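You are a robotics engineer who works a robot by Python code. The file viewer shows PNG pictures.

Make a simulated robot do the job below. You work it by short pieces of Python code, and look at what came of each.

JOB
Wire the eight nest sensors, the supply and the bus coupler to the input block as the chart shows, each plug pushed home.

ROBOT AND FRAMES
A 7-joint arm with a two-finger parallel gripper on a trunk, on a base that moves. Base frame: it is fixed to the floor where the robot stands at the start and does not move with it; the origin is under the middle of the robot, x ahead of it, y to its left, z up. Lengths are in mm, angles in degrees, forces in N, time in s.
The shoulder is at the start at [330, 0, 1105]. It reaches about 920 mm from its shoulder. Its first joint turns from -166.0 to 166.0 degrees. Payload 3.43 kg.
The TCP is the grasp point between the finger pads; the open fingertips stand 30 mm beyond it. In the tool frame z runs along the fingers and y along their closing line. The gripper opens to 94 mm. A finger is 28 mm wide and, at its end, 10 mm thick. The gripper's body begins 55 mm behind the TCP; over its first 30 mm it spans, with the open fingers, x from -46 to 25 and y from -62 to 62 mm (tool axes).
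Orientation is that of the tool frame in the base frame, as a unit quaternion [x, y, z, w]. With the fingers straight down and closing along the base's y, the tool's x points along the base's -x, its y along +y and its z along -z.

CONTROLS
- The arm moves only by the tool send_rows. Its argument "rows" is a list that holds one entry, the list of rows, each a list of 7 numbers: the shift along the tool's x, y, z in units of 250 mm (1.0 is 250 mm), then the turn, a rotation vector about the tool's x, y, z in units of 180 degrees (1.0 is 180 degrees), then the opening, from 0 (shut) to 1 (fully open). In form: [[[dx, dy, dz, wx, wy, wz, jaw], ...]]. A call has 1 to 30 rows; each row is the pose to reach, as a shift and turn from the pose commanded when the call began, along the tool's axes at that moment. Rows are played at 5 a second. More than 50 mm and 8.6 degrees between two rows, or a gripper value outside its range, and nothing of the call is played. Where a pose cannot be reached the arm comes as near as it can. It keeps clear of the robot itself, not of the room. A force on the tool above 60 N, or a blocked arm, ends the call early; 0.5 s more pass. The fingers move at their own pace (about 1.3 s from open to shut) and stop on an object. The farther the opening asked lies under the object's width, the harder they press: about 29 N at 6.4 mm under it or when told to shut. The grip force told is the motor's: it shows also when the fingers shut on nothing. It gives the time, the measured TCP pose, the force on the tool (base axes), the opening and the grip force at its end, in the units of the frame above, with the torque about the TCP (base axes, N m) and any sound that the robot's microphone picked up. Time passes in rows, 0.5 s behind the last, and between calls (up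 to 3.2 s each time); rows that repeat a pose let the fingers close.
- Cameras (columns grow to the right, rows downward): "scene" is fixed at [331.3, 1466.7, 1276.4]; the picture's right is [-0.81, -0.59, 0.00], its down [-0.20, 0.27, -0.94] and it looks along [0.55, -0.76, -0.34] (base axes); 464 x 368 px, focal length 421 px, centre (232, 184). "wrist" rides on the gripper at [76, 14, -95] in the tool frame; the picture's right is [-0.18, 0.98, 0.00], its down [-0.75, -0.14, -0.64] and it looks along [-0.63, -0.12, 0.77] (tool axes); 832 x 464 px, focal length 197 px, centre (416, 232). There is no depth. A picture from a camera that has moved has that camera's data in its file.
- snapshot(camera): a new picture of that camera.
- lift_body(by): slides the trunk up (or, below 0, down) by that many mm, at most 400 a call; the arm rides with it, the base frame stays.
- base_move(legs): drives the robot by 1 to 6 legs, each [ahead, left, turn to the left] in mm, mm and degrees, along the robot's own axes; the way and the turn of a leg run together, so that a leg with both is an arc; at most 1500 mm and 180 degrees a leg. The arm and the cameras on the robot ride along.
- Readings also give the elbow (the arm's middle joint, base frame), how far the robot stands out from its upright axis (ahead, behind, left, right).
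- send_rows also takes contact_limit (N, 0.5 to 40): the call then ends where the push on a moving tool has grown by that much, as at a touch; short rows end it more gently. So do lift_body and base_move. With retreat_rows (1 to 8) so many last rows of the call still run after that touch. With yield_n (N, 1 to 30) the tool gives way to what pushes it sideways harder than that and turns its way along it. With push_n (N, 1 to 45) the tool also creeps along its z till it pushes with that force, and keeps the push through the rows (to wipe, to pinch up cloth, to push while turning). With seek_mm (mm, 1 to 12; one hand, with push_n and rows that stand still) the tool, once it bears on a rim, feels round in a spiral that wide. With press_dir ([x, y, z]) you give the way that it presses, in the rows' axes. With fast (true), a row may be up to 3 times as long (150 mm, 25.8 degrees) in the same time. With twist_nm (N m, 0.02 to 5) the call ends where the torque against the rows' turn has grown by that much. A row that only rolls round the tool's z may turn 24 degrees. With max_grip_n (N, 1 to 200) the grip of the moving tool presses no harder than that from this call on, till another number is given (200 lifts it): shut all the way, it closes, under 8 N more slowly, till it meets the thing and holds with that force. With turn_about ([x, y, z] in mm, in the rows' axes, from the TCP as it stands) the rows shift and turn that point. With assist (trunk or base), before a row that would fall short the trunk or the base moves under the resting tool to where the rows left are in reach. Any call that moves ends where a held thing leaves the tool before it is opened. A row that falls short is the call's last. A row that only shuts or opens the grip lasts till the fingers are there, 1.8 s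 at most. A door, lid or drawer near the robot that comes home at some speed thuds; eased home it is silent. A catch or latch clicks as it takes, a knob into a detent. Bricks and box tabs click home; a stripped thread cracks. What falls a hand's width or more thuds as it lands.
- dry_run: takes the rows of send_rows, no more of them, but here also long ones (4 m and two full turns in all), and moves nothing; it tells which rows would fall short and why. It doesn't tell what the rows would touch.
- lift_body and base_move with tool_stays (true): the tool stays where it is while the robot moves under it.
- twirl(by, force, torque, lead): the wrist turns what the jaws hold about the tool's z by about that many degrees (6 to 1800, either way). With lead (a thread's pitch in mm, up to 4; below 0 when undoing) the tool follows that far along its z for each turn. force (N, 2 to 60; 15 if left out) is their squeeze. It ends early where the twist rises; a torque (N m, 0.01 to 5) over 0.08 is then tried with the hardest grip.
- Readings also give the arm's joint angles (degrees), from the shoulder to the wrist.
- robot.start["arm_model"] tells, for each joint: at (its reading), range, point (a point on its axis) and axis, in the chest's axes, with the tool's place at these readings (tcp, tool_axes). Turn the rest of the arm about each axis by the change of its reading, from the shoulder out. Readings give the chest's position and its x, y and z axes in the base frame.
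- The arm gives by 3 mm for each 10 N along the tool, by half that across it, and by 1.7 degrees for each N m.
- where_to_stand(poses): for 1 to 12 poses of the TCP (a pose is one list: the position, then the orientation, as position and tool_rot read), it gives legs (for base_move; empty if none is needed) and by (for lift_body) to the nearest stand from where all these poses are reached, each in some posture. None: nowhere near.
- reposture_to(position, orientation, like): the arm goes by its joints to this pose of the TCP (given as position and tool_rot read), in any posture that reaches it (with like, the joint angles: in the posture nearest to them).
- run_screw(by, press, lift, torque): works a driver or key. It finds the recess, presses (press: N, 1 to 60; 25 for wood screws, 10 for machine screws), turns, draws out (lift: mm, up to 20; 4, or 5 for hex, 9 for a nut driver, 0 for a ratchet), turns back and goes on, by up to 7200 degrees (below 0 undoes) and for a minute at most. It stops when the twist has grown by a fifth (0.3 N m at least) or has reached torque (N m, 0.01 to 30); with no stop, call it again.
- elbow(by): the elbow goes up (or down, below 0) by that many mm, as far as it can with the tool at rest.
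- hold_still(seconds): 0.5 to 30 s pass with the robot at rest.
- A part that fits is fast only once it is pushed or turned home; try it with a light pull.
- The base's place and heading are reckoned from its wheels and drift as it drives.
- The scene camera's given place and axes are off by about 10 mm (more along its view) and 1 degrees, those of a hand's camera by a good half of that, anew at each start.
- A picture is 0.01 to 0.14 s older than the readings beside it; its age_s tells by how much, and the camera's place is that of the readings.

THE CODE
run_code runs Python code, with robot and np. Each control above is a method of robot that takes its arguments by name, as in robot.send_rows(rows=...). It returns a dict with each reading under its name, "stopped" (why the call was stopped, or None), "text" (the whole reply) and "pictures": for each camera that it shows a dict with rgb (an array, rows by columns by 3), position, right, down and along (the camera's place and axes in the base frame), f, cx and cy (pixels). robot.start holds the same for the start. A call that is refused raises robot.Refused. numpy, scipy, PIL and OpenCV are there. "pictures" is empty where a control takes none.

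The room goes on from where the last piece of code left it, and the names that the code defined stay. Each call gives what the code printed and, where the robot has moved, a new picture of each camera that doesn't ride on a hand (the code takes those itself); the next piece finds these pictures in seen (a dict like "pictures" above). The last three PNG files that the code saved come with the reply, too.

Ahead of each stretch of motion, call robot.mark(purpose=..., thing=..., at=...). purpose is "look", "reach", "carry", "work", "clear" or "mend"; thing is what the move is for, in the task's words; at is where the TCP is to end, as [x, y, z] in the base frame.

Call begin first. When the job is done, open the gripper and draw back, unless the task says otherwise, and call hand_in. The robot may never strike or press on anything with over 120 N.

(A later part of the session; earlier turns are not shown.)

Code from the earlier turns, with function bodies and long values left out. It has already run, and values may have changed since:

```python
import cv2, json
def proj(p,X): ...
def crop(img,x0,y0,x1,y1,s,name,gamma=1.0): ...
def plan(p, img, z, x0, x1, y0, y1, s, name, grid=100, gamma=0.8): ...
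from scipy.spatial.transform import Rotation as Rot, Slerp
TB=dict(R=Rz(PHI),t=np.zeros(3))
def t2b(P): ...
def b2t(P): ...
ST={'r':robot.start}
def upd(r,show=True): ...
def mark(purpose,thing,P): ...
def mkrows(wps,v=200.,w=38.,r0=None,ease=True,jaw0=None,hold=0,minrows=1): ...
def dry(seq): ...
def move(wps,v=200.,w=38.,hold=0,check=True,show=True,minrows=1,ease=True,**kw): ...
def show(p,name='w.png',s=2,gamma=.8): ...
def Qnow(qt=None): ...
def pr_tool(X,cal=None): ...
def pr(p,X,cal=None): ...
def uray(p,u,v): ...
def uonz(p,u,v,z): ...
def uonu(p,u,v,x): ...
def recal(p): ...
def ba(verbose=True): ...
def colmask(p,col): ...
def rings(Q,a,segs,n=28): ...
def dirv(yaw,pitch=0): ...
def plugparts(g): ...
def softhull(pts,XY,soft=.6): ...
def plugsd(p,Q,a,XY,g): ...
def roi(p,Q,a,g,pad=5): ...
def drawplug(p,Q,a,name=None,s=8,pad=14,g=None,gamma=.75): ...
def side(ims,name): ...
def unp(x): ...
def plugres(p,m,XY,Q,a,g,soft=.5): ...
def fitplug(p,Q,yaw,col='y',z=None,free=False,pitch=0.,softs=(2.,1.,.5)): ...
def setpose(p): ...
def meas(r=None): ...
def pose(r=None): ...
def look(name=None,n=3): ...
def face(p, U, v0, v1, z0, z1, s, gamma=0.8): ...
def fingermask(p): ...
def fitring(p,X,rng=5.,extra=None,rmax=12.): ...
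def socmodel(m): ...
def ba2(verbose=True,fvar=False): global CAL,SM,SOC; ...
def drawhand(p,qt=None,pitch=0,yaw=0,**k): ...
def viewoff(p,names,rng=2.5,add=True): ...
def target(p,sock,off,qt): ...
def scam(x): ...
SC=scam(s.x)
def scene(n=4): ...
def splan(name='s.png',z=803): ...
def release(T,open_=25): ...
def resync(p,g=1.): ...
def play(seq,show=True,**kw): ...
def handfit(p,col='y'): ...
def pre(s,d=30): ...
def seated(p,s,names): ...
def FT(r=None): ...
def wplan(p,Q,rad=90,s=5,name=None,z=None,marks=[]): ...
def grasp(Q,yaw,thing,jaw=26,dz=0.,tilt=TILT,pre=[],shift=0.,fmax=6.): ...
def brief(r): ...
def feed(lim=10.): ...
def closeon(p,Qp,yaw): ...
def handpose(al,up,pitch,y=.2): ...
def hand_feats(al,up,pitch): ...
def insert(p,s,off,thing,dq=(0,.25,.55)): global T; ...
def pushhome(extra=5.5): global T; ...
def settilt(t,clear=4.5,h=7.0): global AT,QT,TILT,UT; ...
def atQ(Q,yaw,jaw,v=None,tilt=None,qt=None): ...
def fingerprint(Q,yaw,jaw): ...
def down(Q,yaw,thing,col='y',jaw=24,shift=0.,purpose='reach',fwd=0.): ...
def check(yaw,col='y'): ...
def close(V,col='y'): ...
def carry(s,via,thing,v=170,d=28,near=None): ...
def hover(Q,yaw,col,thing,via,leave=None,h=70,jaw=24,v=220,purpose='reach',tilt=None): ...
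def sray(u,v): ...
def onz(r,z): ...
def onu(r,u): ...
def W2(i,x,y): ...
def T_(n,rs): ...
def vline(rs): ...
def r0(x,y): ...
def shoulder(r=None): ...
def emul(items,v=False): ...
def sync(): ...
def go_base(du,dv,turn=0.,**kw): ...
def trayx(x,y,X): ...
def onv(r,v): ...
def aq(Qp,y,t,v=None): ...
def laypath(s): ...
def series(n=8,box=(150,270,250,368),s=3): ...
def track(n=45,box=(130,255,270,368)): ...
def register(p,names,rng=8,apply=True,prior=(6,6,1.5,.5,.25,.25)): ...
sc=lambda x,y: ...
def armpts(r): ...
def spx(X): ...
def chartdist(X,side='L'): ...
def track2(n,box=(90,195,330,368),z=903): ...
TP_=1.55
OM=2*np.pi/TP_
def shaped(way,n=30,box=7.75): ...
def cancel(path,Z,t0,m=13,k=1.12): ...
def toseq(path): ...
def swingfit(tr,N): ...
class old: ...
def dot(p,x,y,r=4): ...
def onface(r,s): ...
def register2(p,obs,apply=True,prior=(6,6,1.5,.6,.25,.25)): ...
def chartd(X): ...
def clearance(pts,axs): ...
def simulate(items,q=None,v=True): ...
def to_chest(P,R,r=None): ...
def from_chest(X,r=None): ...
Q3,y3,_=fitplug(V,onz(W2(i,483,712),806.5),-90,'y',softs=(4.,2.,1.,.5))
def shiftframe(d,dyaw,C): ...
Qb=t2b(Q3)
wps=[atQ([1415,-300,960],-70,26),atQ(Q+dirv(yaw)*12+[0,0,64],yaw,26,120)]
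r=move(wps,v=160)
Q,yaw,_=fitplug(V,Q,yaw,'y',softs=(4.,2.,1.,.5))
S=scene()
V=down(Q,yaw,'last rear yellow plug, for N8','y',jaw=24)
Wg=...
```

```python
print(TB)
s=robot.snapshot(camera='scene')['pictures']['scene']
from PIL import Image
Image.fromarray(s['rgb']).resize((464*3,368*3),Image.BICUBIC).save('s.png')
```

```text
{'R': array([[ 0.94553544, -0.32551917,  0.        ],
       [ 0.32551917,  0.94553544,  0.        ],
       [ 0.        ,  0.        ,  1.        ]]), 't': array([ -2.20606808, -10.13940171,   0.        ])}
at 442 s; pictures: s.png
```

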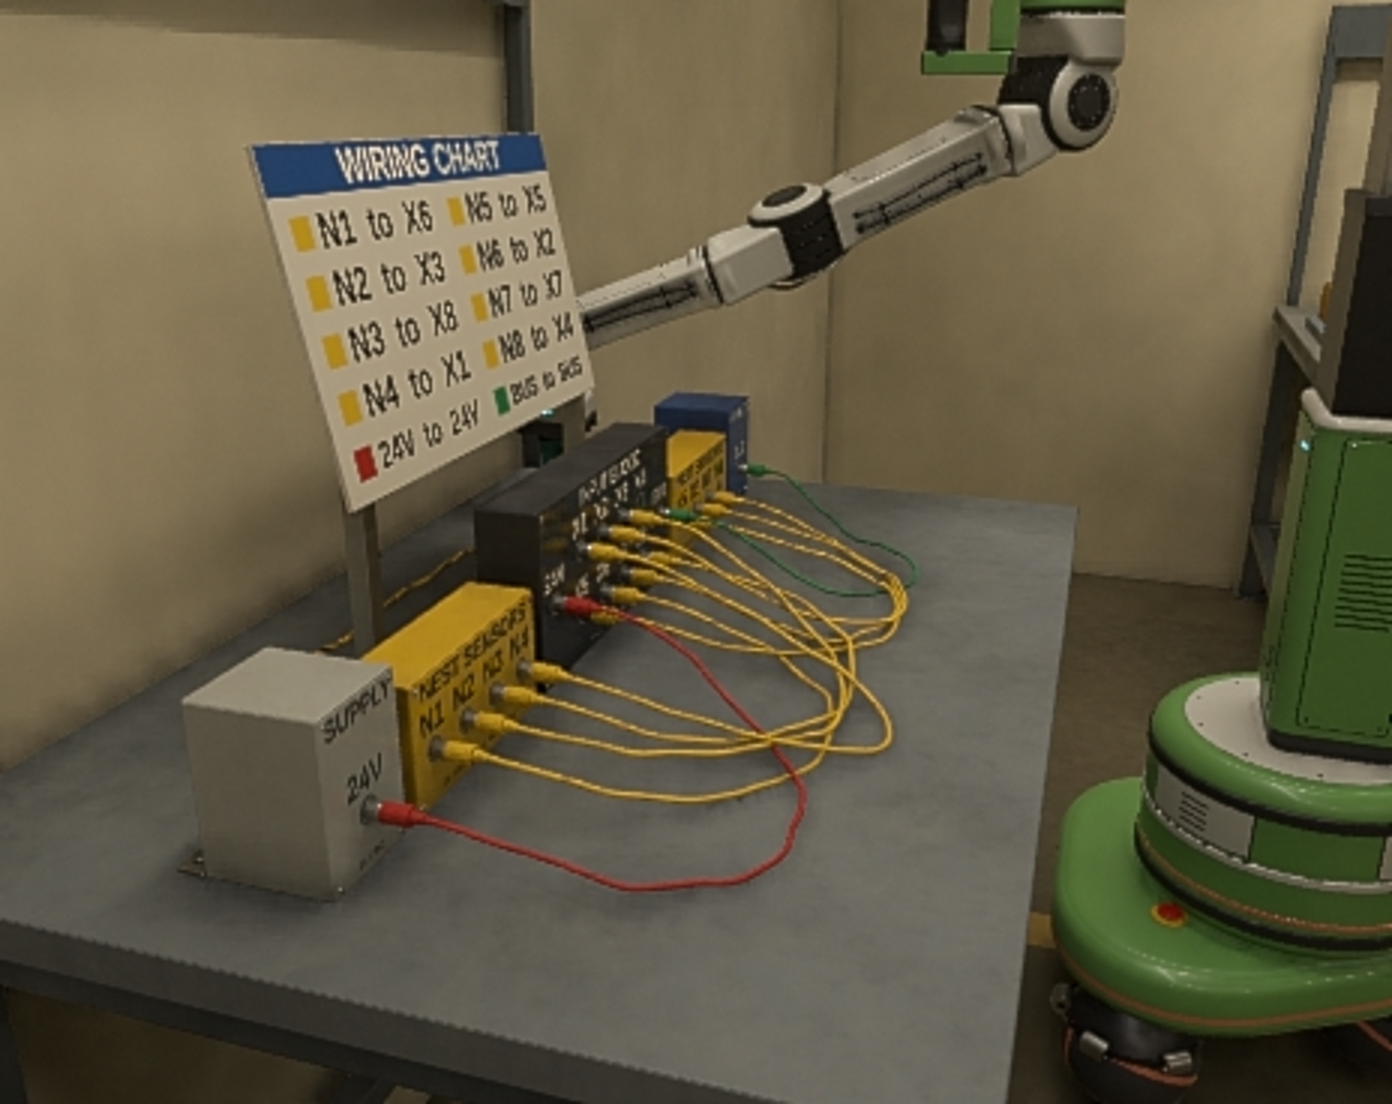

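```python
sh=shoulder()
q=simulate([(sh,[1445,-235,860],-88,15),(sh,[1425,-335,1020],-78,32),(sh,[1430,-360,1270],-40,58),(sh,[1440,-345,1520],0,72)])
print(clearance(*armpts(ST['r'])))
print({k:v for k,v in ST['r'].items() if k not in('pictures','text')})
```

```text
[1445, -235, 860] [-51.  69.  89.  44. -89. -77.  97.] 0 elbow [1120. -159. 1155.] {'plate': 46, 'hub': 102, 'fore': 114, 'elbow': 188, 'j7': 149}
[1425, -335, 1020] [-61.  71.  81.  74. -99. -81.  69.] 0 elbow [1078. -116. 1173.] {'plate': 77, 'hub': 120, 'fore': 144, 'elbow': 209, 'j7': 180}
[1430, -360, 1270] [-71.  77.  65. 103. -95. -60.  13.] 0 elbow [1024.  -71. 1221.] {'plate': 157, 'hub': 197, 'fore': 229, 'elbow': 257, 'j7': 228}
[1440, -345, 1520] [-67. 109.  50. 103. -69. -70. -47.] 0 elbow [1035. -103. 1434.] {'plate': 363, 'hub': 453, 'fore': 338, 'elbow': 309, 'j7': 412}
{'plate': 37, 'hub': 90, 'fore': 108, 'elbow': 189, 'j7': 135}
{'stopped': None, 'time_s': 441.8, 'position': [1423.0, 297.0, 833.1], 'tool_rot': [0.578, 0.808, -0.063, 0.091], 'force': [-0.5, 1.9, 3.9], 'mean force': [-0.36, 1.45, 4.08], 'ft_torque': [0.08, 0.02, -0.08], 'width': 13.6, 'finger_force': 28.2, 'joint angles': [-43.8, 66.4, 87.8, 25.9, -89.9, -73.9, 110.9], 'elbow': [1141.4, 180.5, 1140.1], "joints allow a turn about the tool's z of": [60.0, -280.0], 'trunk travel left (down, up)': [-484.0, 126.0], 'robot x, y, heading': [642.8, -225.4, 19.7], 'stands out': [956.0, 450.0, 382.0, 331.0], 'chest position': [956.2, -109.3, 1287.6], 'chest axes': [[0.9414, 0.3374, -0.0001], [-0.3374, 0.9414, -0.0001], [0.0001, 0.0002, 1.0]]}
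at 442 s; pictures: none, as the robot has not moved
```

```python
wps=[aq([1445,-235,860],-88,15,130),aq([1425,-335,1020],-78,32),aq([1430,-360,1270],-40,58),aq([1440,-345,1520],0,72,90)]
mark('carry','cable N8 to X4',wps[-1][0])
r=move(wps)
V=look('up8');show(V)
p=scene();crop(p['img'],0,0,464,368,3,'s.png')
side([drawhand(Wg,s=10,pad=25),drawhand(V,s=10,pad=25)],'a.png')
```

```text
t 448.7 Q [1441.5 -348.5 1518.1] F [-0.9 -0.3  0.2] M [-0.02 -0.   -0.03] w 13.6 ff 29.4 q [-41, 87, 24, 106, -44, -101, -26] stop: None 
view 119 cam-cmd [ 1.  -3.7 -1.5] [0.35 0.02 0.07] read-cmd [ 1.5 -3.3 -1.8]
at 449 s; pictures: scene, w.png, s.png, a.png
```

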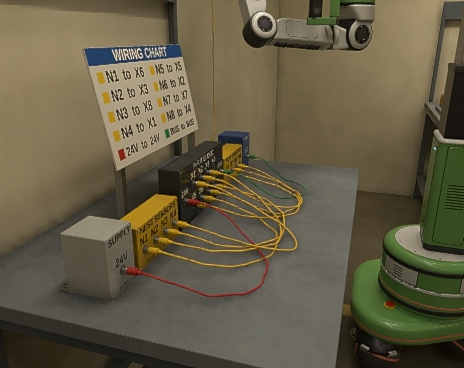

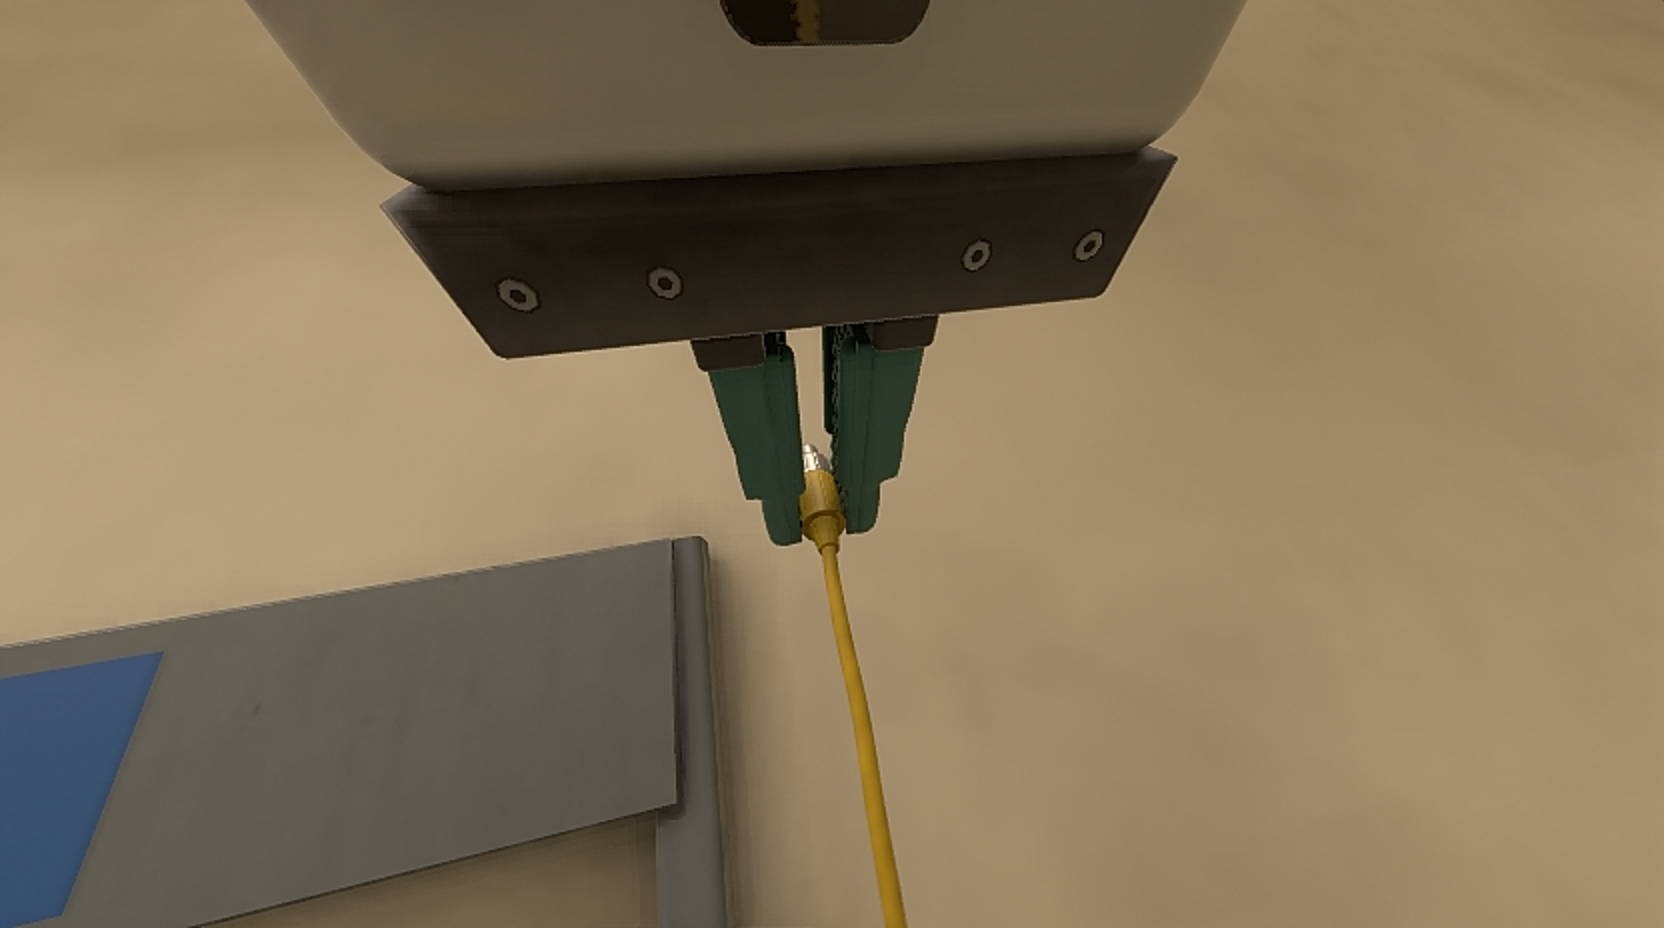

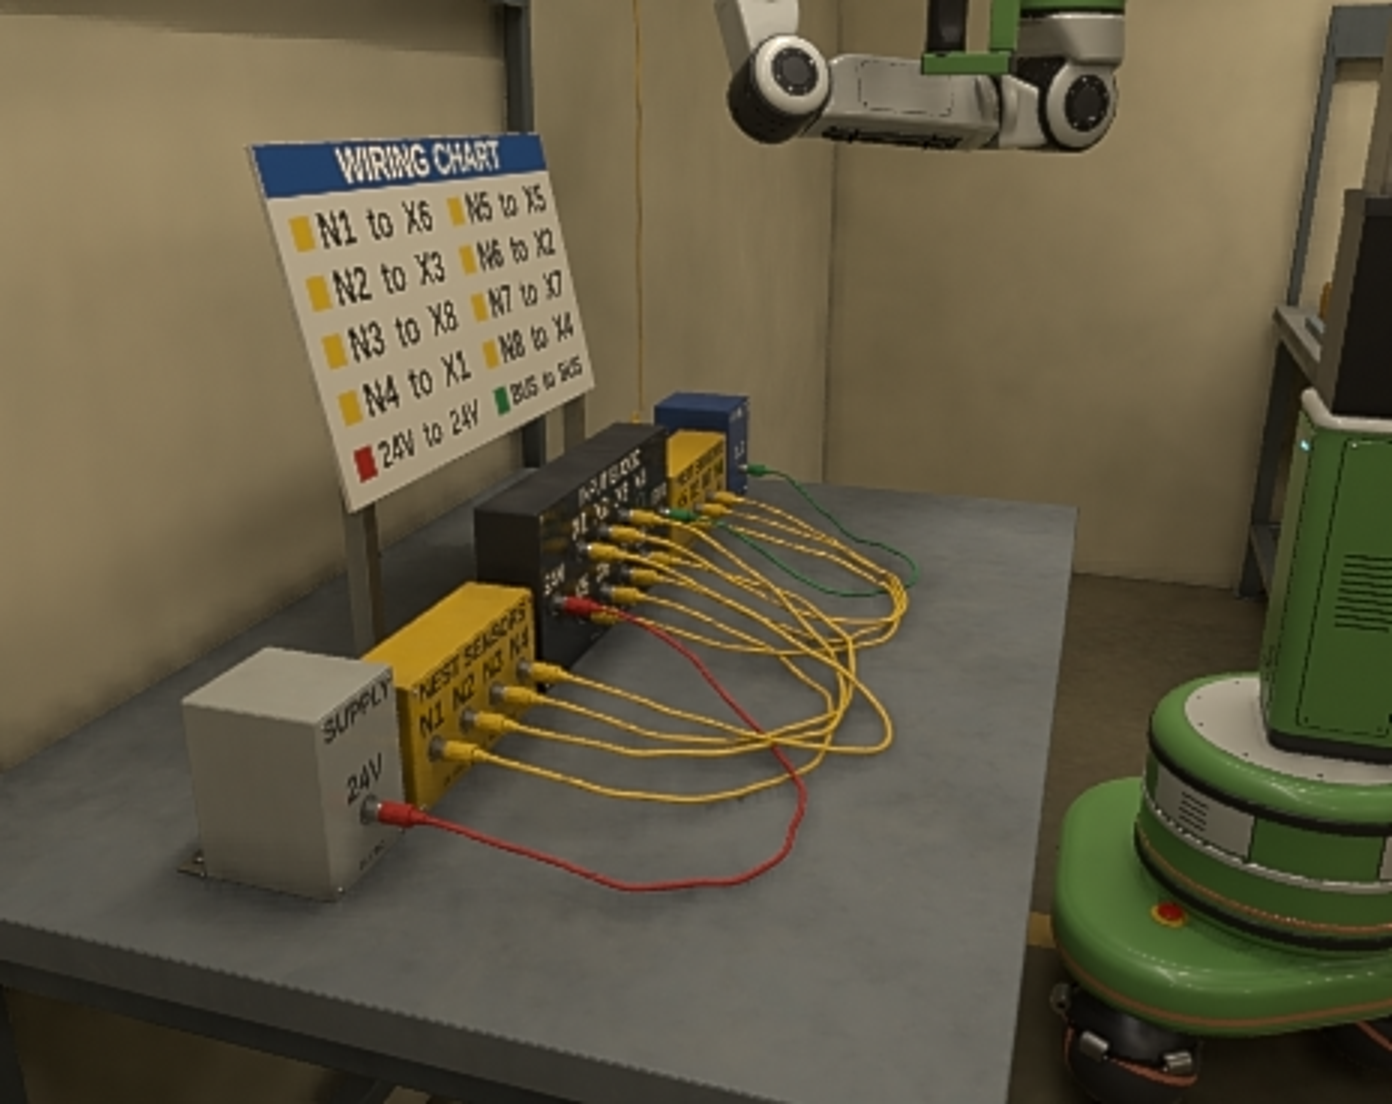

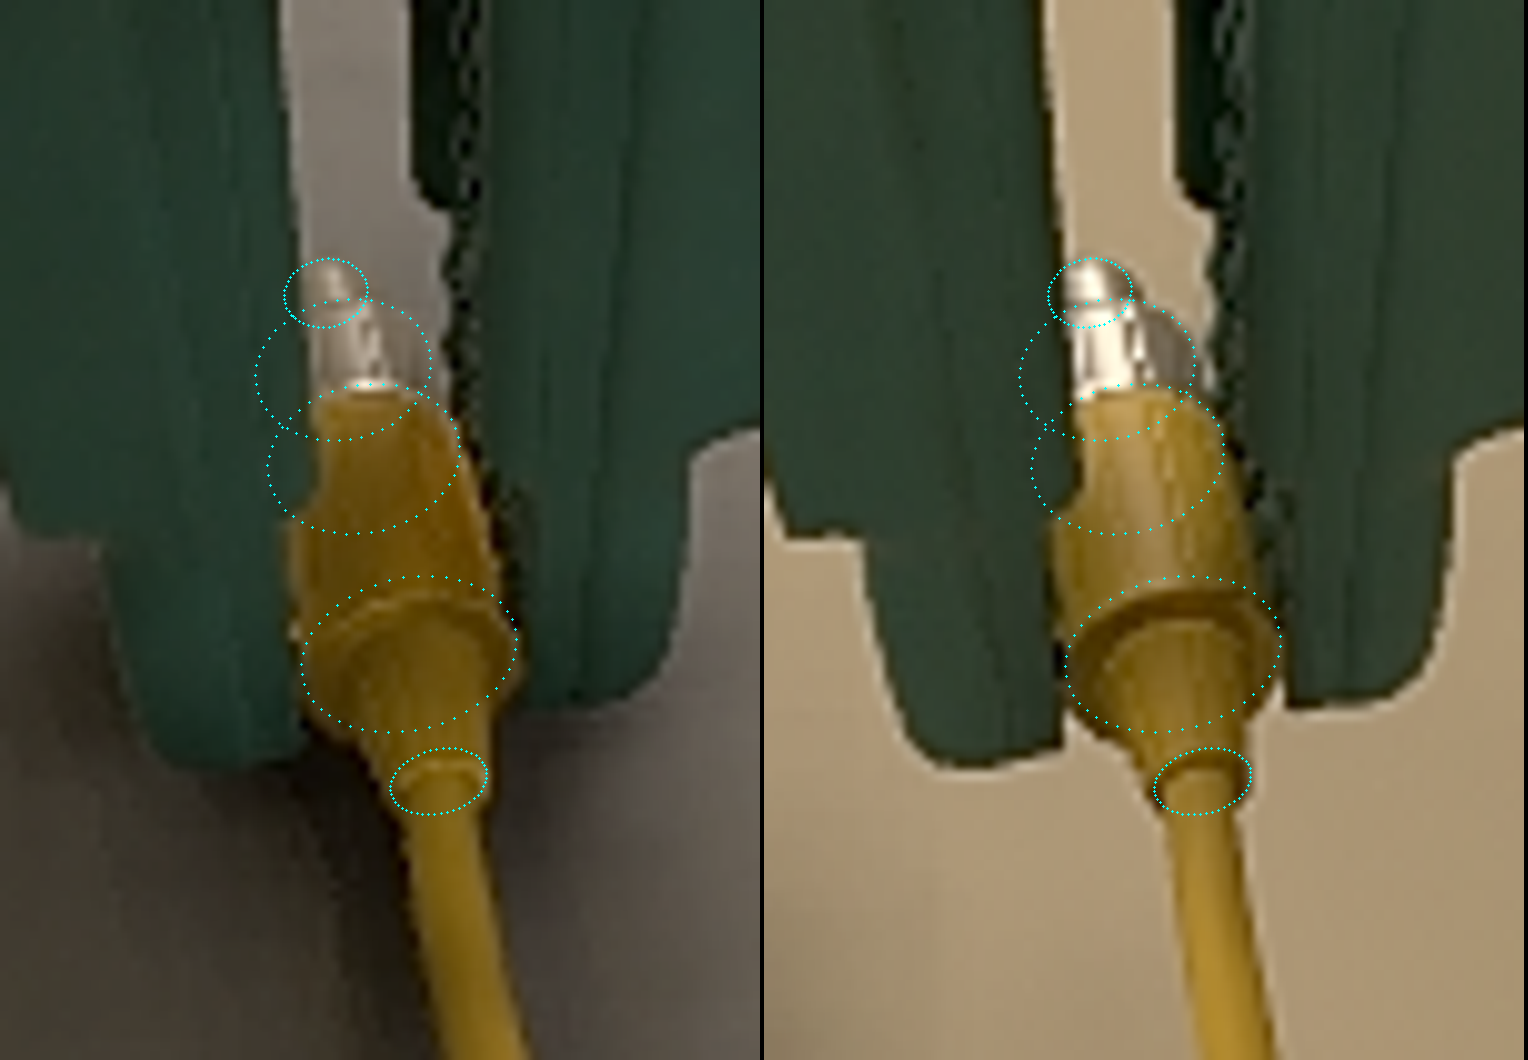

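```python
print(onz(sray(1245/3,598/3),0).round())
o=splan()
p=scene()
for nm,(x,y) in dict(green=(913,570),g2=(880,592),y1=(905,605),y2=(888,735),red=(803,800),red2=(740,882)).items(): print(nm,onz(sray(x/3,y/3),803).round())
print(ST['r']['stands out'],shoulder(),b2t(np.r_[ST['r']['robot x, y, heading'][:2],0]))
```

```text
[  377. -2270.     0.]
green [951.   5. 803.]
g2 [972.  83. 803.]
y1 [941. 112. 803.]
y2 [906. 399. 803.]
red [945. 518. 803.]
red2 [959. 631. 803.]
[898.0, 450.0, 316.0, 331.0] [ 873.37331745 -404.27924307 1287.7       ] [ 539.80464711 -413.49836275    0.        ]
at 454 s; pictures: s.png
```

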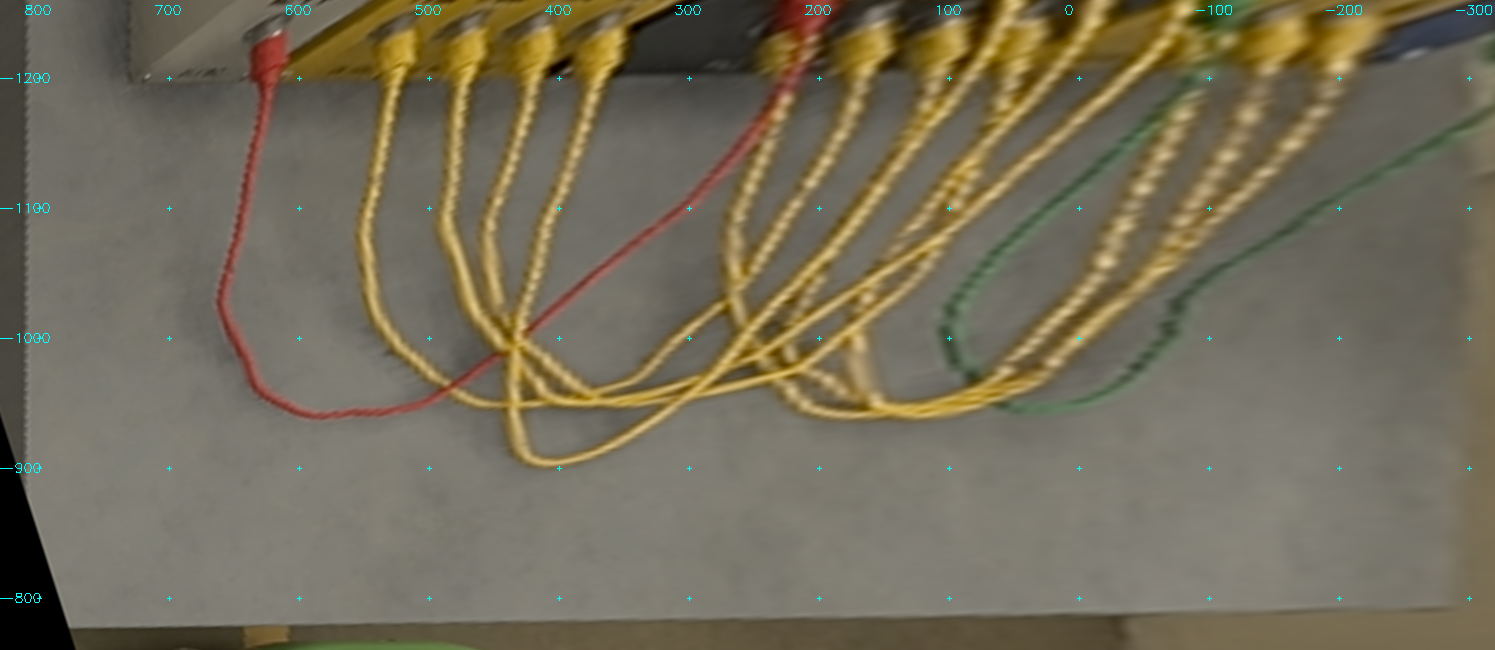

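```python
BG=scene(8)['img']
def legs_of(ds):
    h=np.radians(ST['r']['robot x, y, heading'][2]);out=[]
    for du,dv in ds:
        d=TB['R']@np.array([du,dv,0.]);out.append([float(d[0]*np.cos(h)+d[1]*np.sin(h)),float(-d[0]*np.sin(h)+d[1]*np.cos(h)),0.])
    return out
sh=shoulder();d=np.array([345,150])-sh[:2]
L=legs_of([(-440,40),(d[0]+440,d[1]-40)]);print(L)
mark('carry','cable N8 to X4',pose()[0]+np.r_[d,0])
r=upd(robot.base_move(legs=L));sync();print(shoulder(),Qnow())
p=scene(1);crop(p['img'],0,0,464,368,3,'s.png')
print(proj(SC,np.array([[863,207,857.],[850,540,857.]])))
```

```text
[[-439.47613127782097, 45.39526447857135, 0.0], [-82.05707330274686, 515.3247712030867, 0.0]]
t 463.7 Q [ 911.   216.1 1519.8] F [ 0.4 -0.   0.2] M [-0.03 -0.01 -0.03] w 13.6 ff 28.6 q [-40, 86, 22, 106, -43, -102, -24] stop: None 
[ 345.13458004  151.54533024 1287.3       ] [ 910.95567666  216.1214245  1519.79001288]
[[325.19020951 198.27109467]
 [311.62129363 255.34242789]]
at 464 s; pictures: scene, s.png
```

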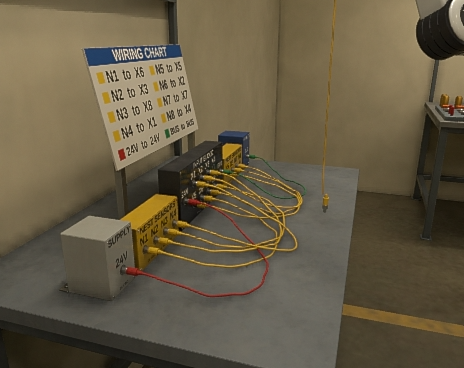

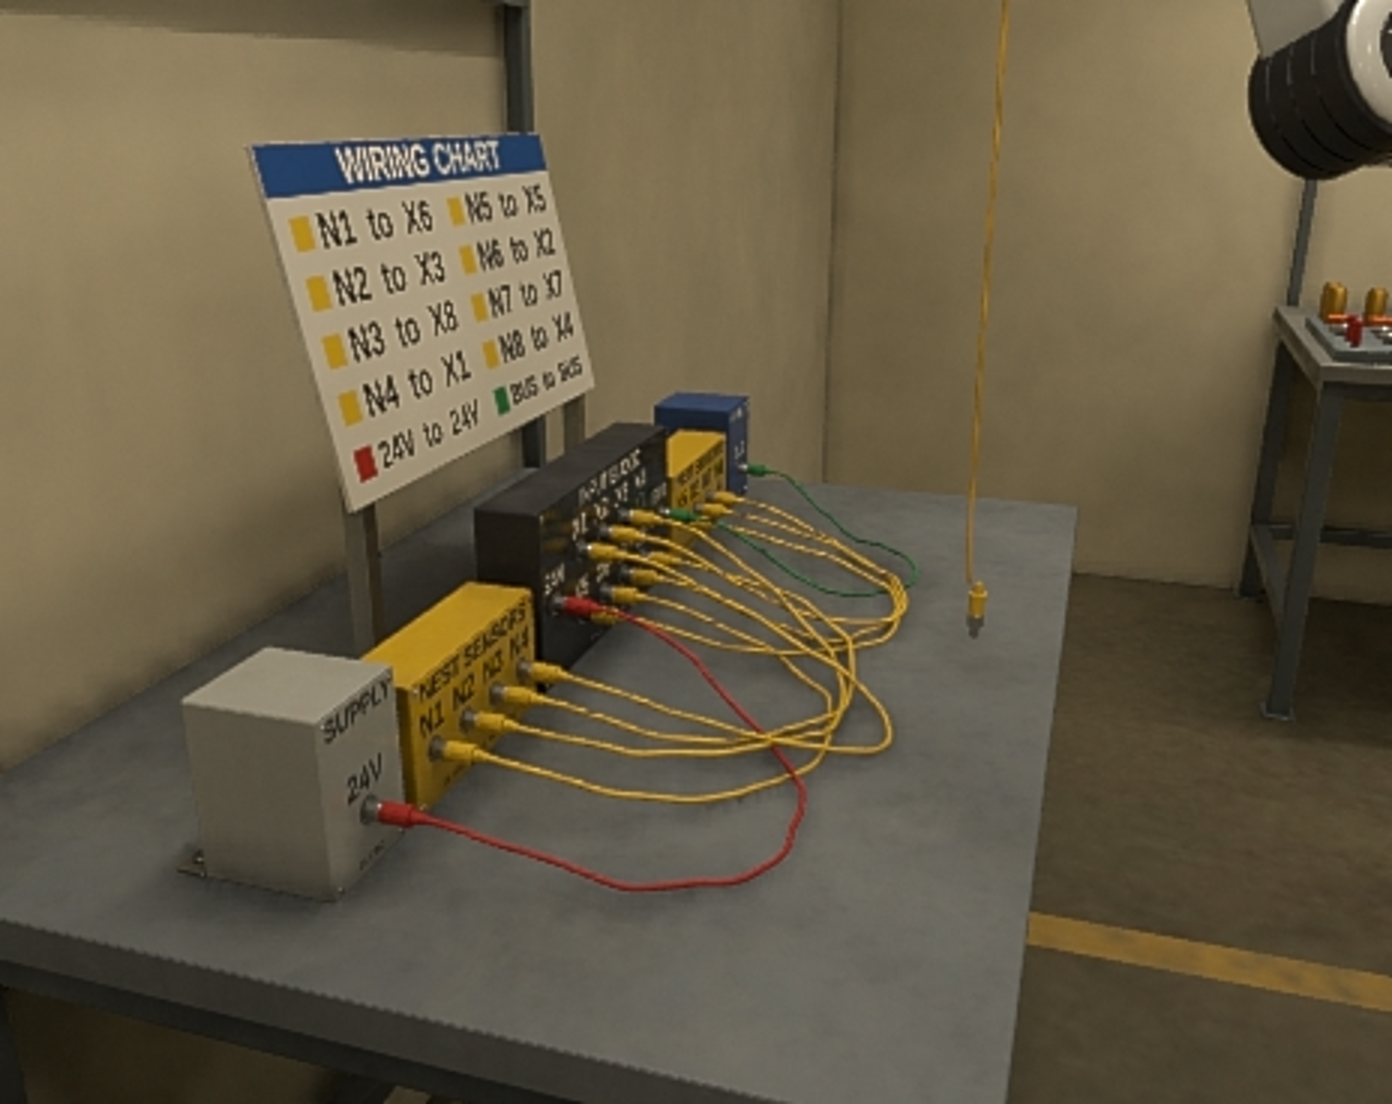

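```python
def track3(n,box=(262,172,356,300),z=857):
    out=[]
    bg=BG[box[1]:box[3],box[0]:box[2]]
    for k in range(n):
        p=robot.snapshot(camera='scene')['pictures']['scene'];a=p['rgb'][box[1]:box[3],box[0]:box[2]].astype(np.float32)
        a=a*(np.median(bg)/np.median(a))
        yl=(a[...,0]-a[...,2])-(bg[...,0]-bg[...,2])
        m=(cv2.blur(yl,(3,5))>38).astype(np.uint8)
        m=cv2.morphologyEx(m,cv2.MORPH_OPEN,np.ones((5,4),np.uint8))
        nl,lab,st,cen=cv2.connectedComponentsWithStats(m)
        if nl>1:
            j=1+int(np.argmax(st[1:,4]));X=onz(sray(cen[j,0]+box[0],cen[j,1]+.5+box[1]),z);out.append((k,X[0],X[1],p.get('age_s',0)))
    return np.array(out)
tr=track3(100,z=862)
print(len(tr));print(tr[::4].round(1))
print(TP_,OM)
```

```text
100
[[  0.  872.6 232.9   0.1]
 [  4.  872.6 232.9   0.1]
 [  8.  872.6 232.9   0.1]
 [ 12.  872.6 232.9   0.1]
 [ 16.  872.6 232.9   0.1]
 [ 20.  872.6 232.9   0.1]
 [ 24.  872.6 232.9   0.1]
 [ 28.  872.6 232.9   0.1]
 [ 32.  872.6 232.9   0.1]
 [ 36.  872.6 232.9   0.1]
 [ 40.  872.6 232.9   0.1]
 [ 44.  872.6 232.9   0.1]
 [ 48.  872.6 232.9   0.1]
 [ 52.  872.6 232.9   0.1]
 [ 56.  872.6 232.9   0.1]
 [ 60.  872.6 232.9   0.1]
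 [ 64.  872.6 232.9   0.1]
 [ 68.  872.6 232.9   0.1]
 [ 72.  872.6 232.9   0.1]
 [ 76.  872.6 232.9   0.1]
 [ 80.  872.6 232.9   0.1]
 [ 84.  872.6 232.9   0.1]
 [ 88.  872.6 232.9   0.1]
 [ 92.  872.6 232.9   0.1]
 [ 96.  872.6 232.9   0.1]]
1.55 4.053667940115862
at 465 s; pictures: none, as the robot has not moved
```

```python
ims=[]
for k in range(6):
    for j in range(12): p=robot.snapshot(camera='scene')
    ims.append(p['pictures']['scene']['rgb'][120:260,290:360]);print(p.get('time_s'),p['pictures']['scene'].get('age_s'))
Image.fromarray(np.hstack(ims)).resize((70*6*4,140*4),Image.BICUBIC).save('a.png')
print(np.unique(tr[:,1:3].round(1),axis=0))
```

```text
None 0.102
None 0.102
None 0.102
None 0.102
None 0.102
None 0.102
[[872.6 232.9]]
at 465 s; pictures: a.png
```

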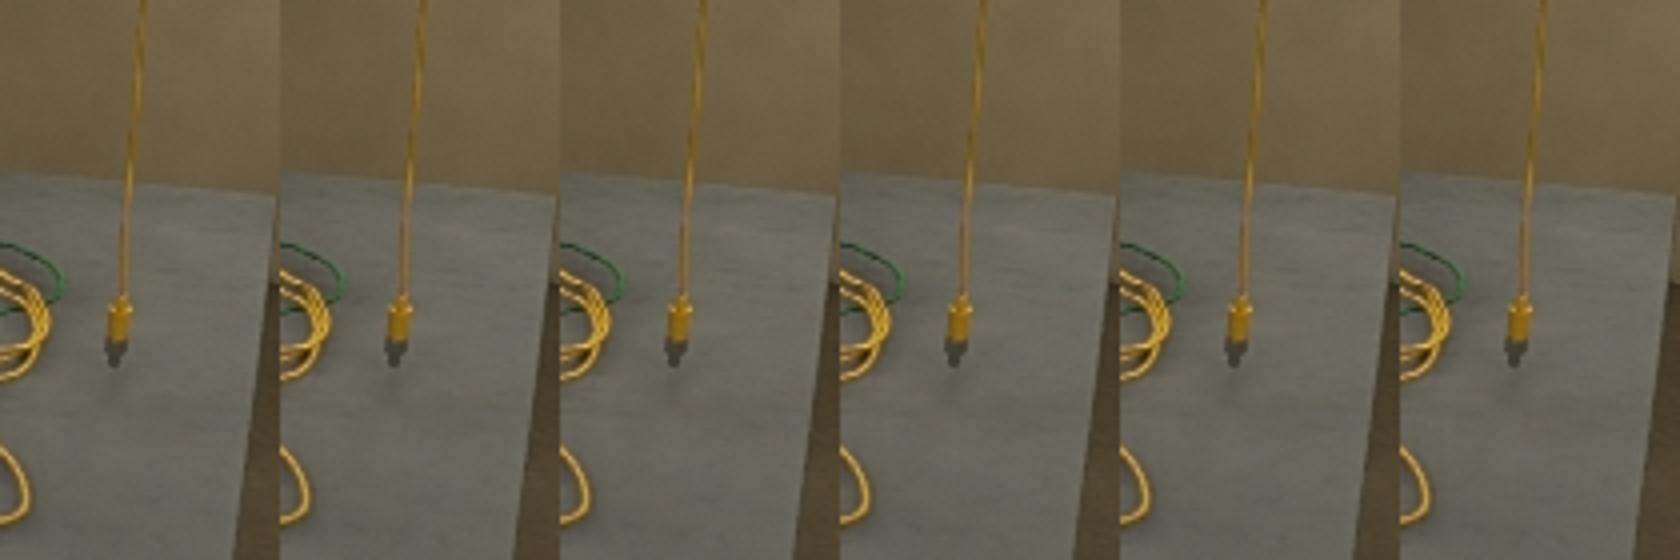

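```python
Q0=Qnow()
path=shaped([[*Q0,0,72],[903,380,1520,8,72],[896,540,1508,15,72]],n=17)
seqA=toseq(path)
lay=[aq([895,525,1462],15,71,120),aq([888,280,1370],0,60),aq([875,20,1190],-25,42),aq([862,-190,990],-55,22),aq([858,-290,880],-65,13)]
cmd0=ST['cmd'];ST['cmd']=(seqA[-1][0],seqA[-1][1])
try: seqB=mkrows(lay,200.,38.)
finally: ST['cmd']=cmd0
print(len(seqA),len(seqB))
print(dry(seqA+seqB))
sh=shoulder()
q=simulate([(sh,[896,540,1508],15,72),(sh,[888,280,1370],0,60),(sh,[875,20,1190],-25,42),(sh,[862,-190,990],-55,22),(sh,[858,-290,880],-65,13)])
```

```text
17 28
every row is in reach
[896, 540, 1508] [-60.  80.  12.  84. -44. -88.   2.] 0 elbow [ 537.  470. 1261.] {'plate': 743, 'hub': 720, 'fore': 711, 'elbow': 727, 'j7': 648}
[888, 280, 1370] [ -50.   68.   23.  115.  -48. -106.  -18.] 0 elbow [ 585.  417. 1182.] {'plate': 687, 'hub': 694, 'fore': 681, 'elbow': 665, 'j7': 619}
[875, 20, 1190] [ -32.   57.   42.  118.  -47. -107.  -22.] 0 elbow [ 636.  303. 1110.] {'plate': 585, 'hub': 606, 'fore': 627, 'elbow': 603, 'j7': 568}
[862, -190, 990] [-10.  54.  56.  87. -47. -93.  -1.] 0 elbow [ 658.  173. 1087.] {'plate': 463, 'hub': 493, 'fore': 563, 'elbow': 580, 'j7': 496}
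[858, -290, 880] [ 11.  58.  56.  54. -47. -81.  12.] 0 elbow [ 658.   60. 1107.] {'plate': 448, 'hub': 482, 'fore': 551, 'elbow': 585, 'j7': 499}
at 465 s; pictures: scene
```

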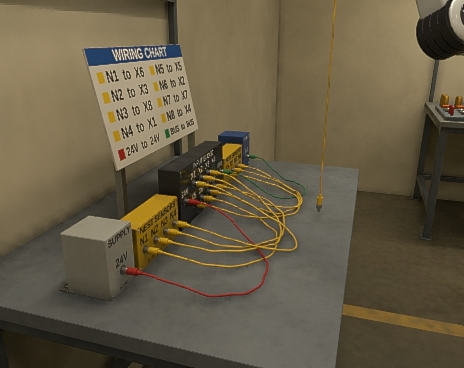

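```python
mark('carry','cable N8 to X4',lay[-1][0])
r=play(seqA)
p=robot.snapshot(camera='scene')['pictures']['scene'];crop(p['rgb'],0,0,464,368,2,'b.png')
a=p['rgb'].astype(np.float32);tr=track3(1,box=(262,215,356,320),z=850);print(tr.round())
if not r['stopped'] and len(tr) and 815<tr[0,1]<885:
    r=move(lay)
    V=look('laid8');show(V);splan()
```

```text
t 469.1 Q [ 897.2  540.3 1508.4] F [ 0.1 -0.6 -1.1] M [-0.03  0.02 -0.02] w 13.6 ff 29.0 q [-55, 80, 7, 84, -40, -91, 5] stop: None 
[[  0. 866. 540.   0.]]
t 476.2 Q [ 859.  -288.2  880.4] F [-0.2  0.4 -0.1] M [ 0.02  0.03 -0.05] w 13.6 ff 28.6 q [11, 61, 65, 52, -55, -78, 10] stop: None 
view 120 cam-cmd [ 1.1  0.3 -0.6] [0.23 0.04 0.08] read-cmd [0.9 1.6 0.5]
at 476 s; pictures: scene, b.png, w.png, s.png
```

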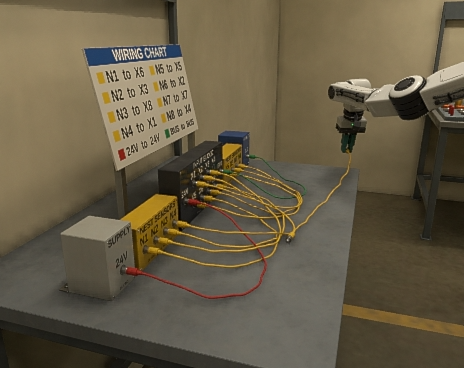

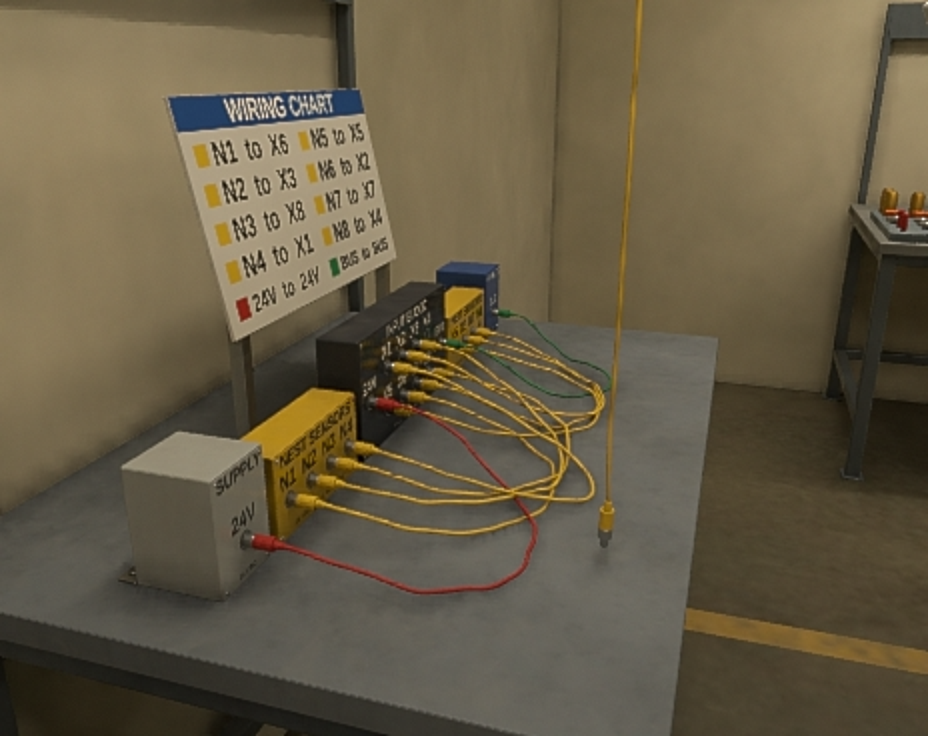

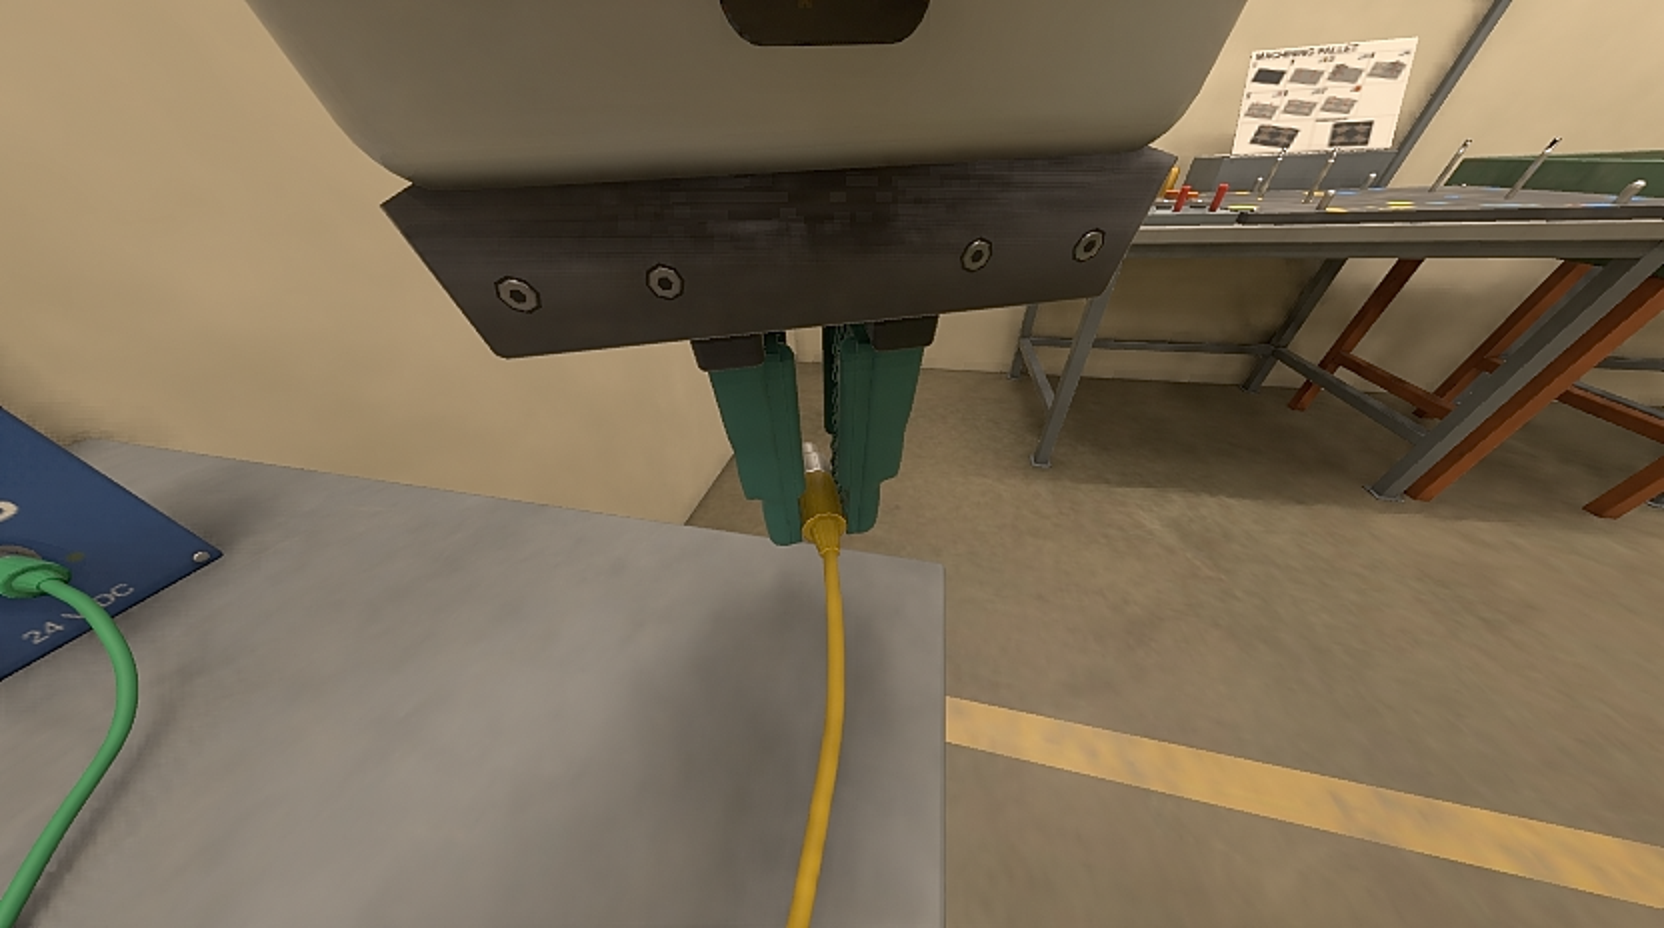

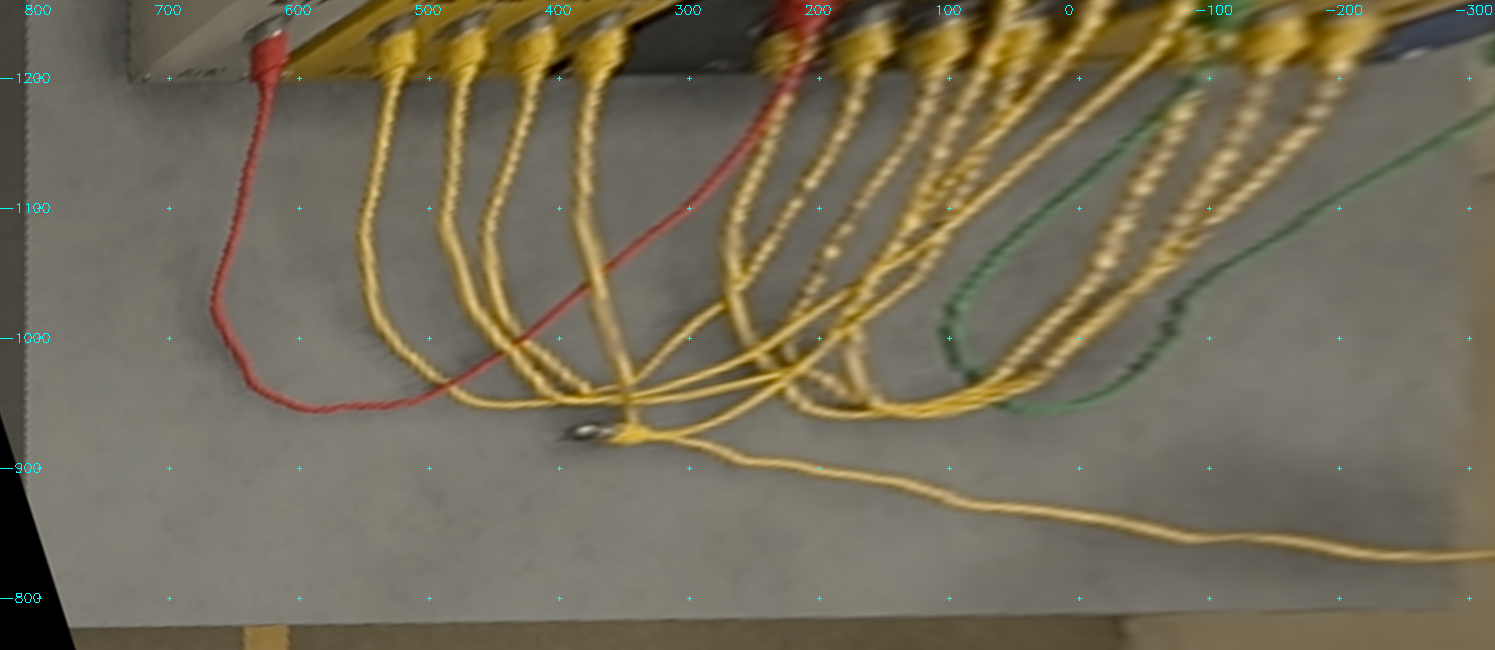

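```python
p=scene(8);crop(p['img'],240,195,330,275,12,'a.png',.8)
plan(p,p['img'],805,850,1030,230,470,5,'b.png',grid=20);
```

```text
at 476 s; pictures: a.png, b.png
```

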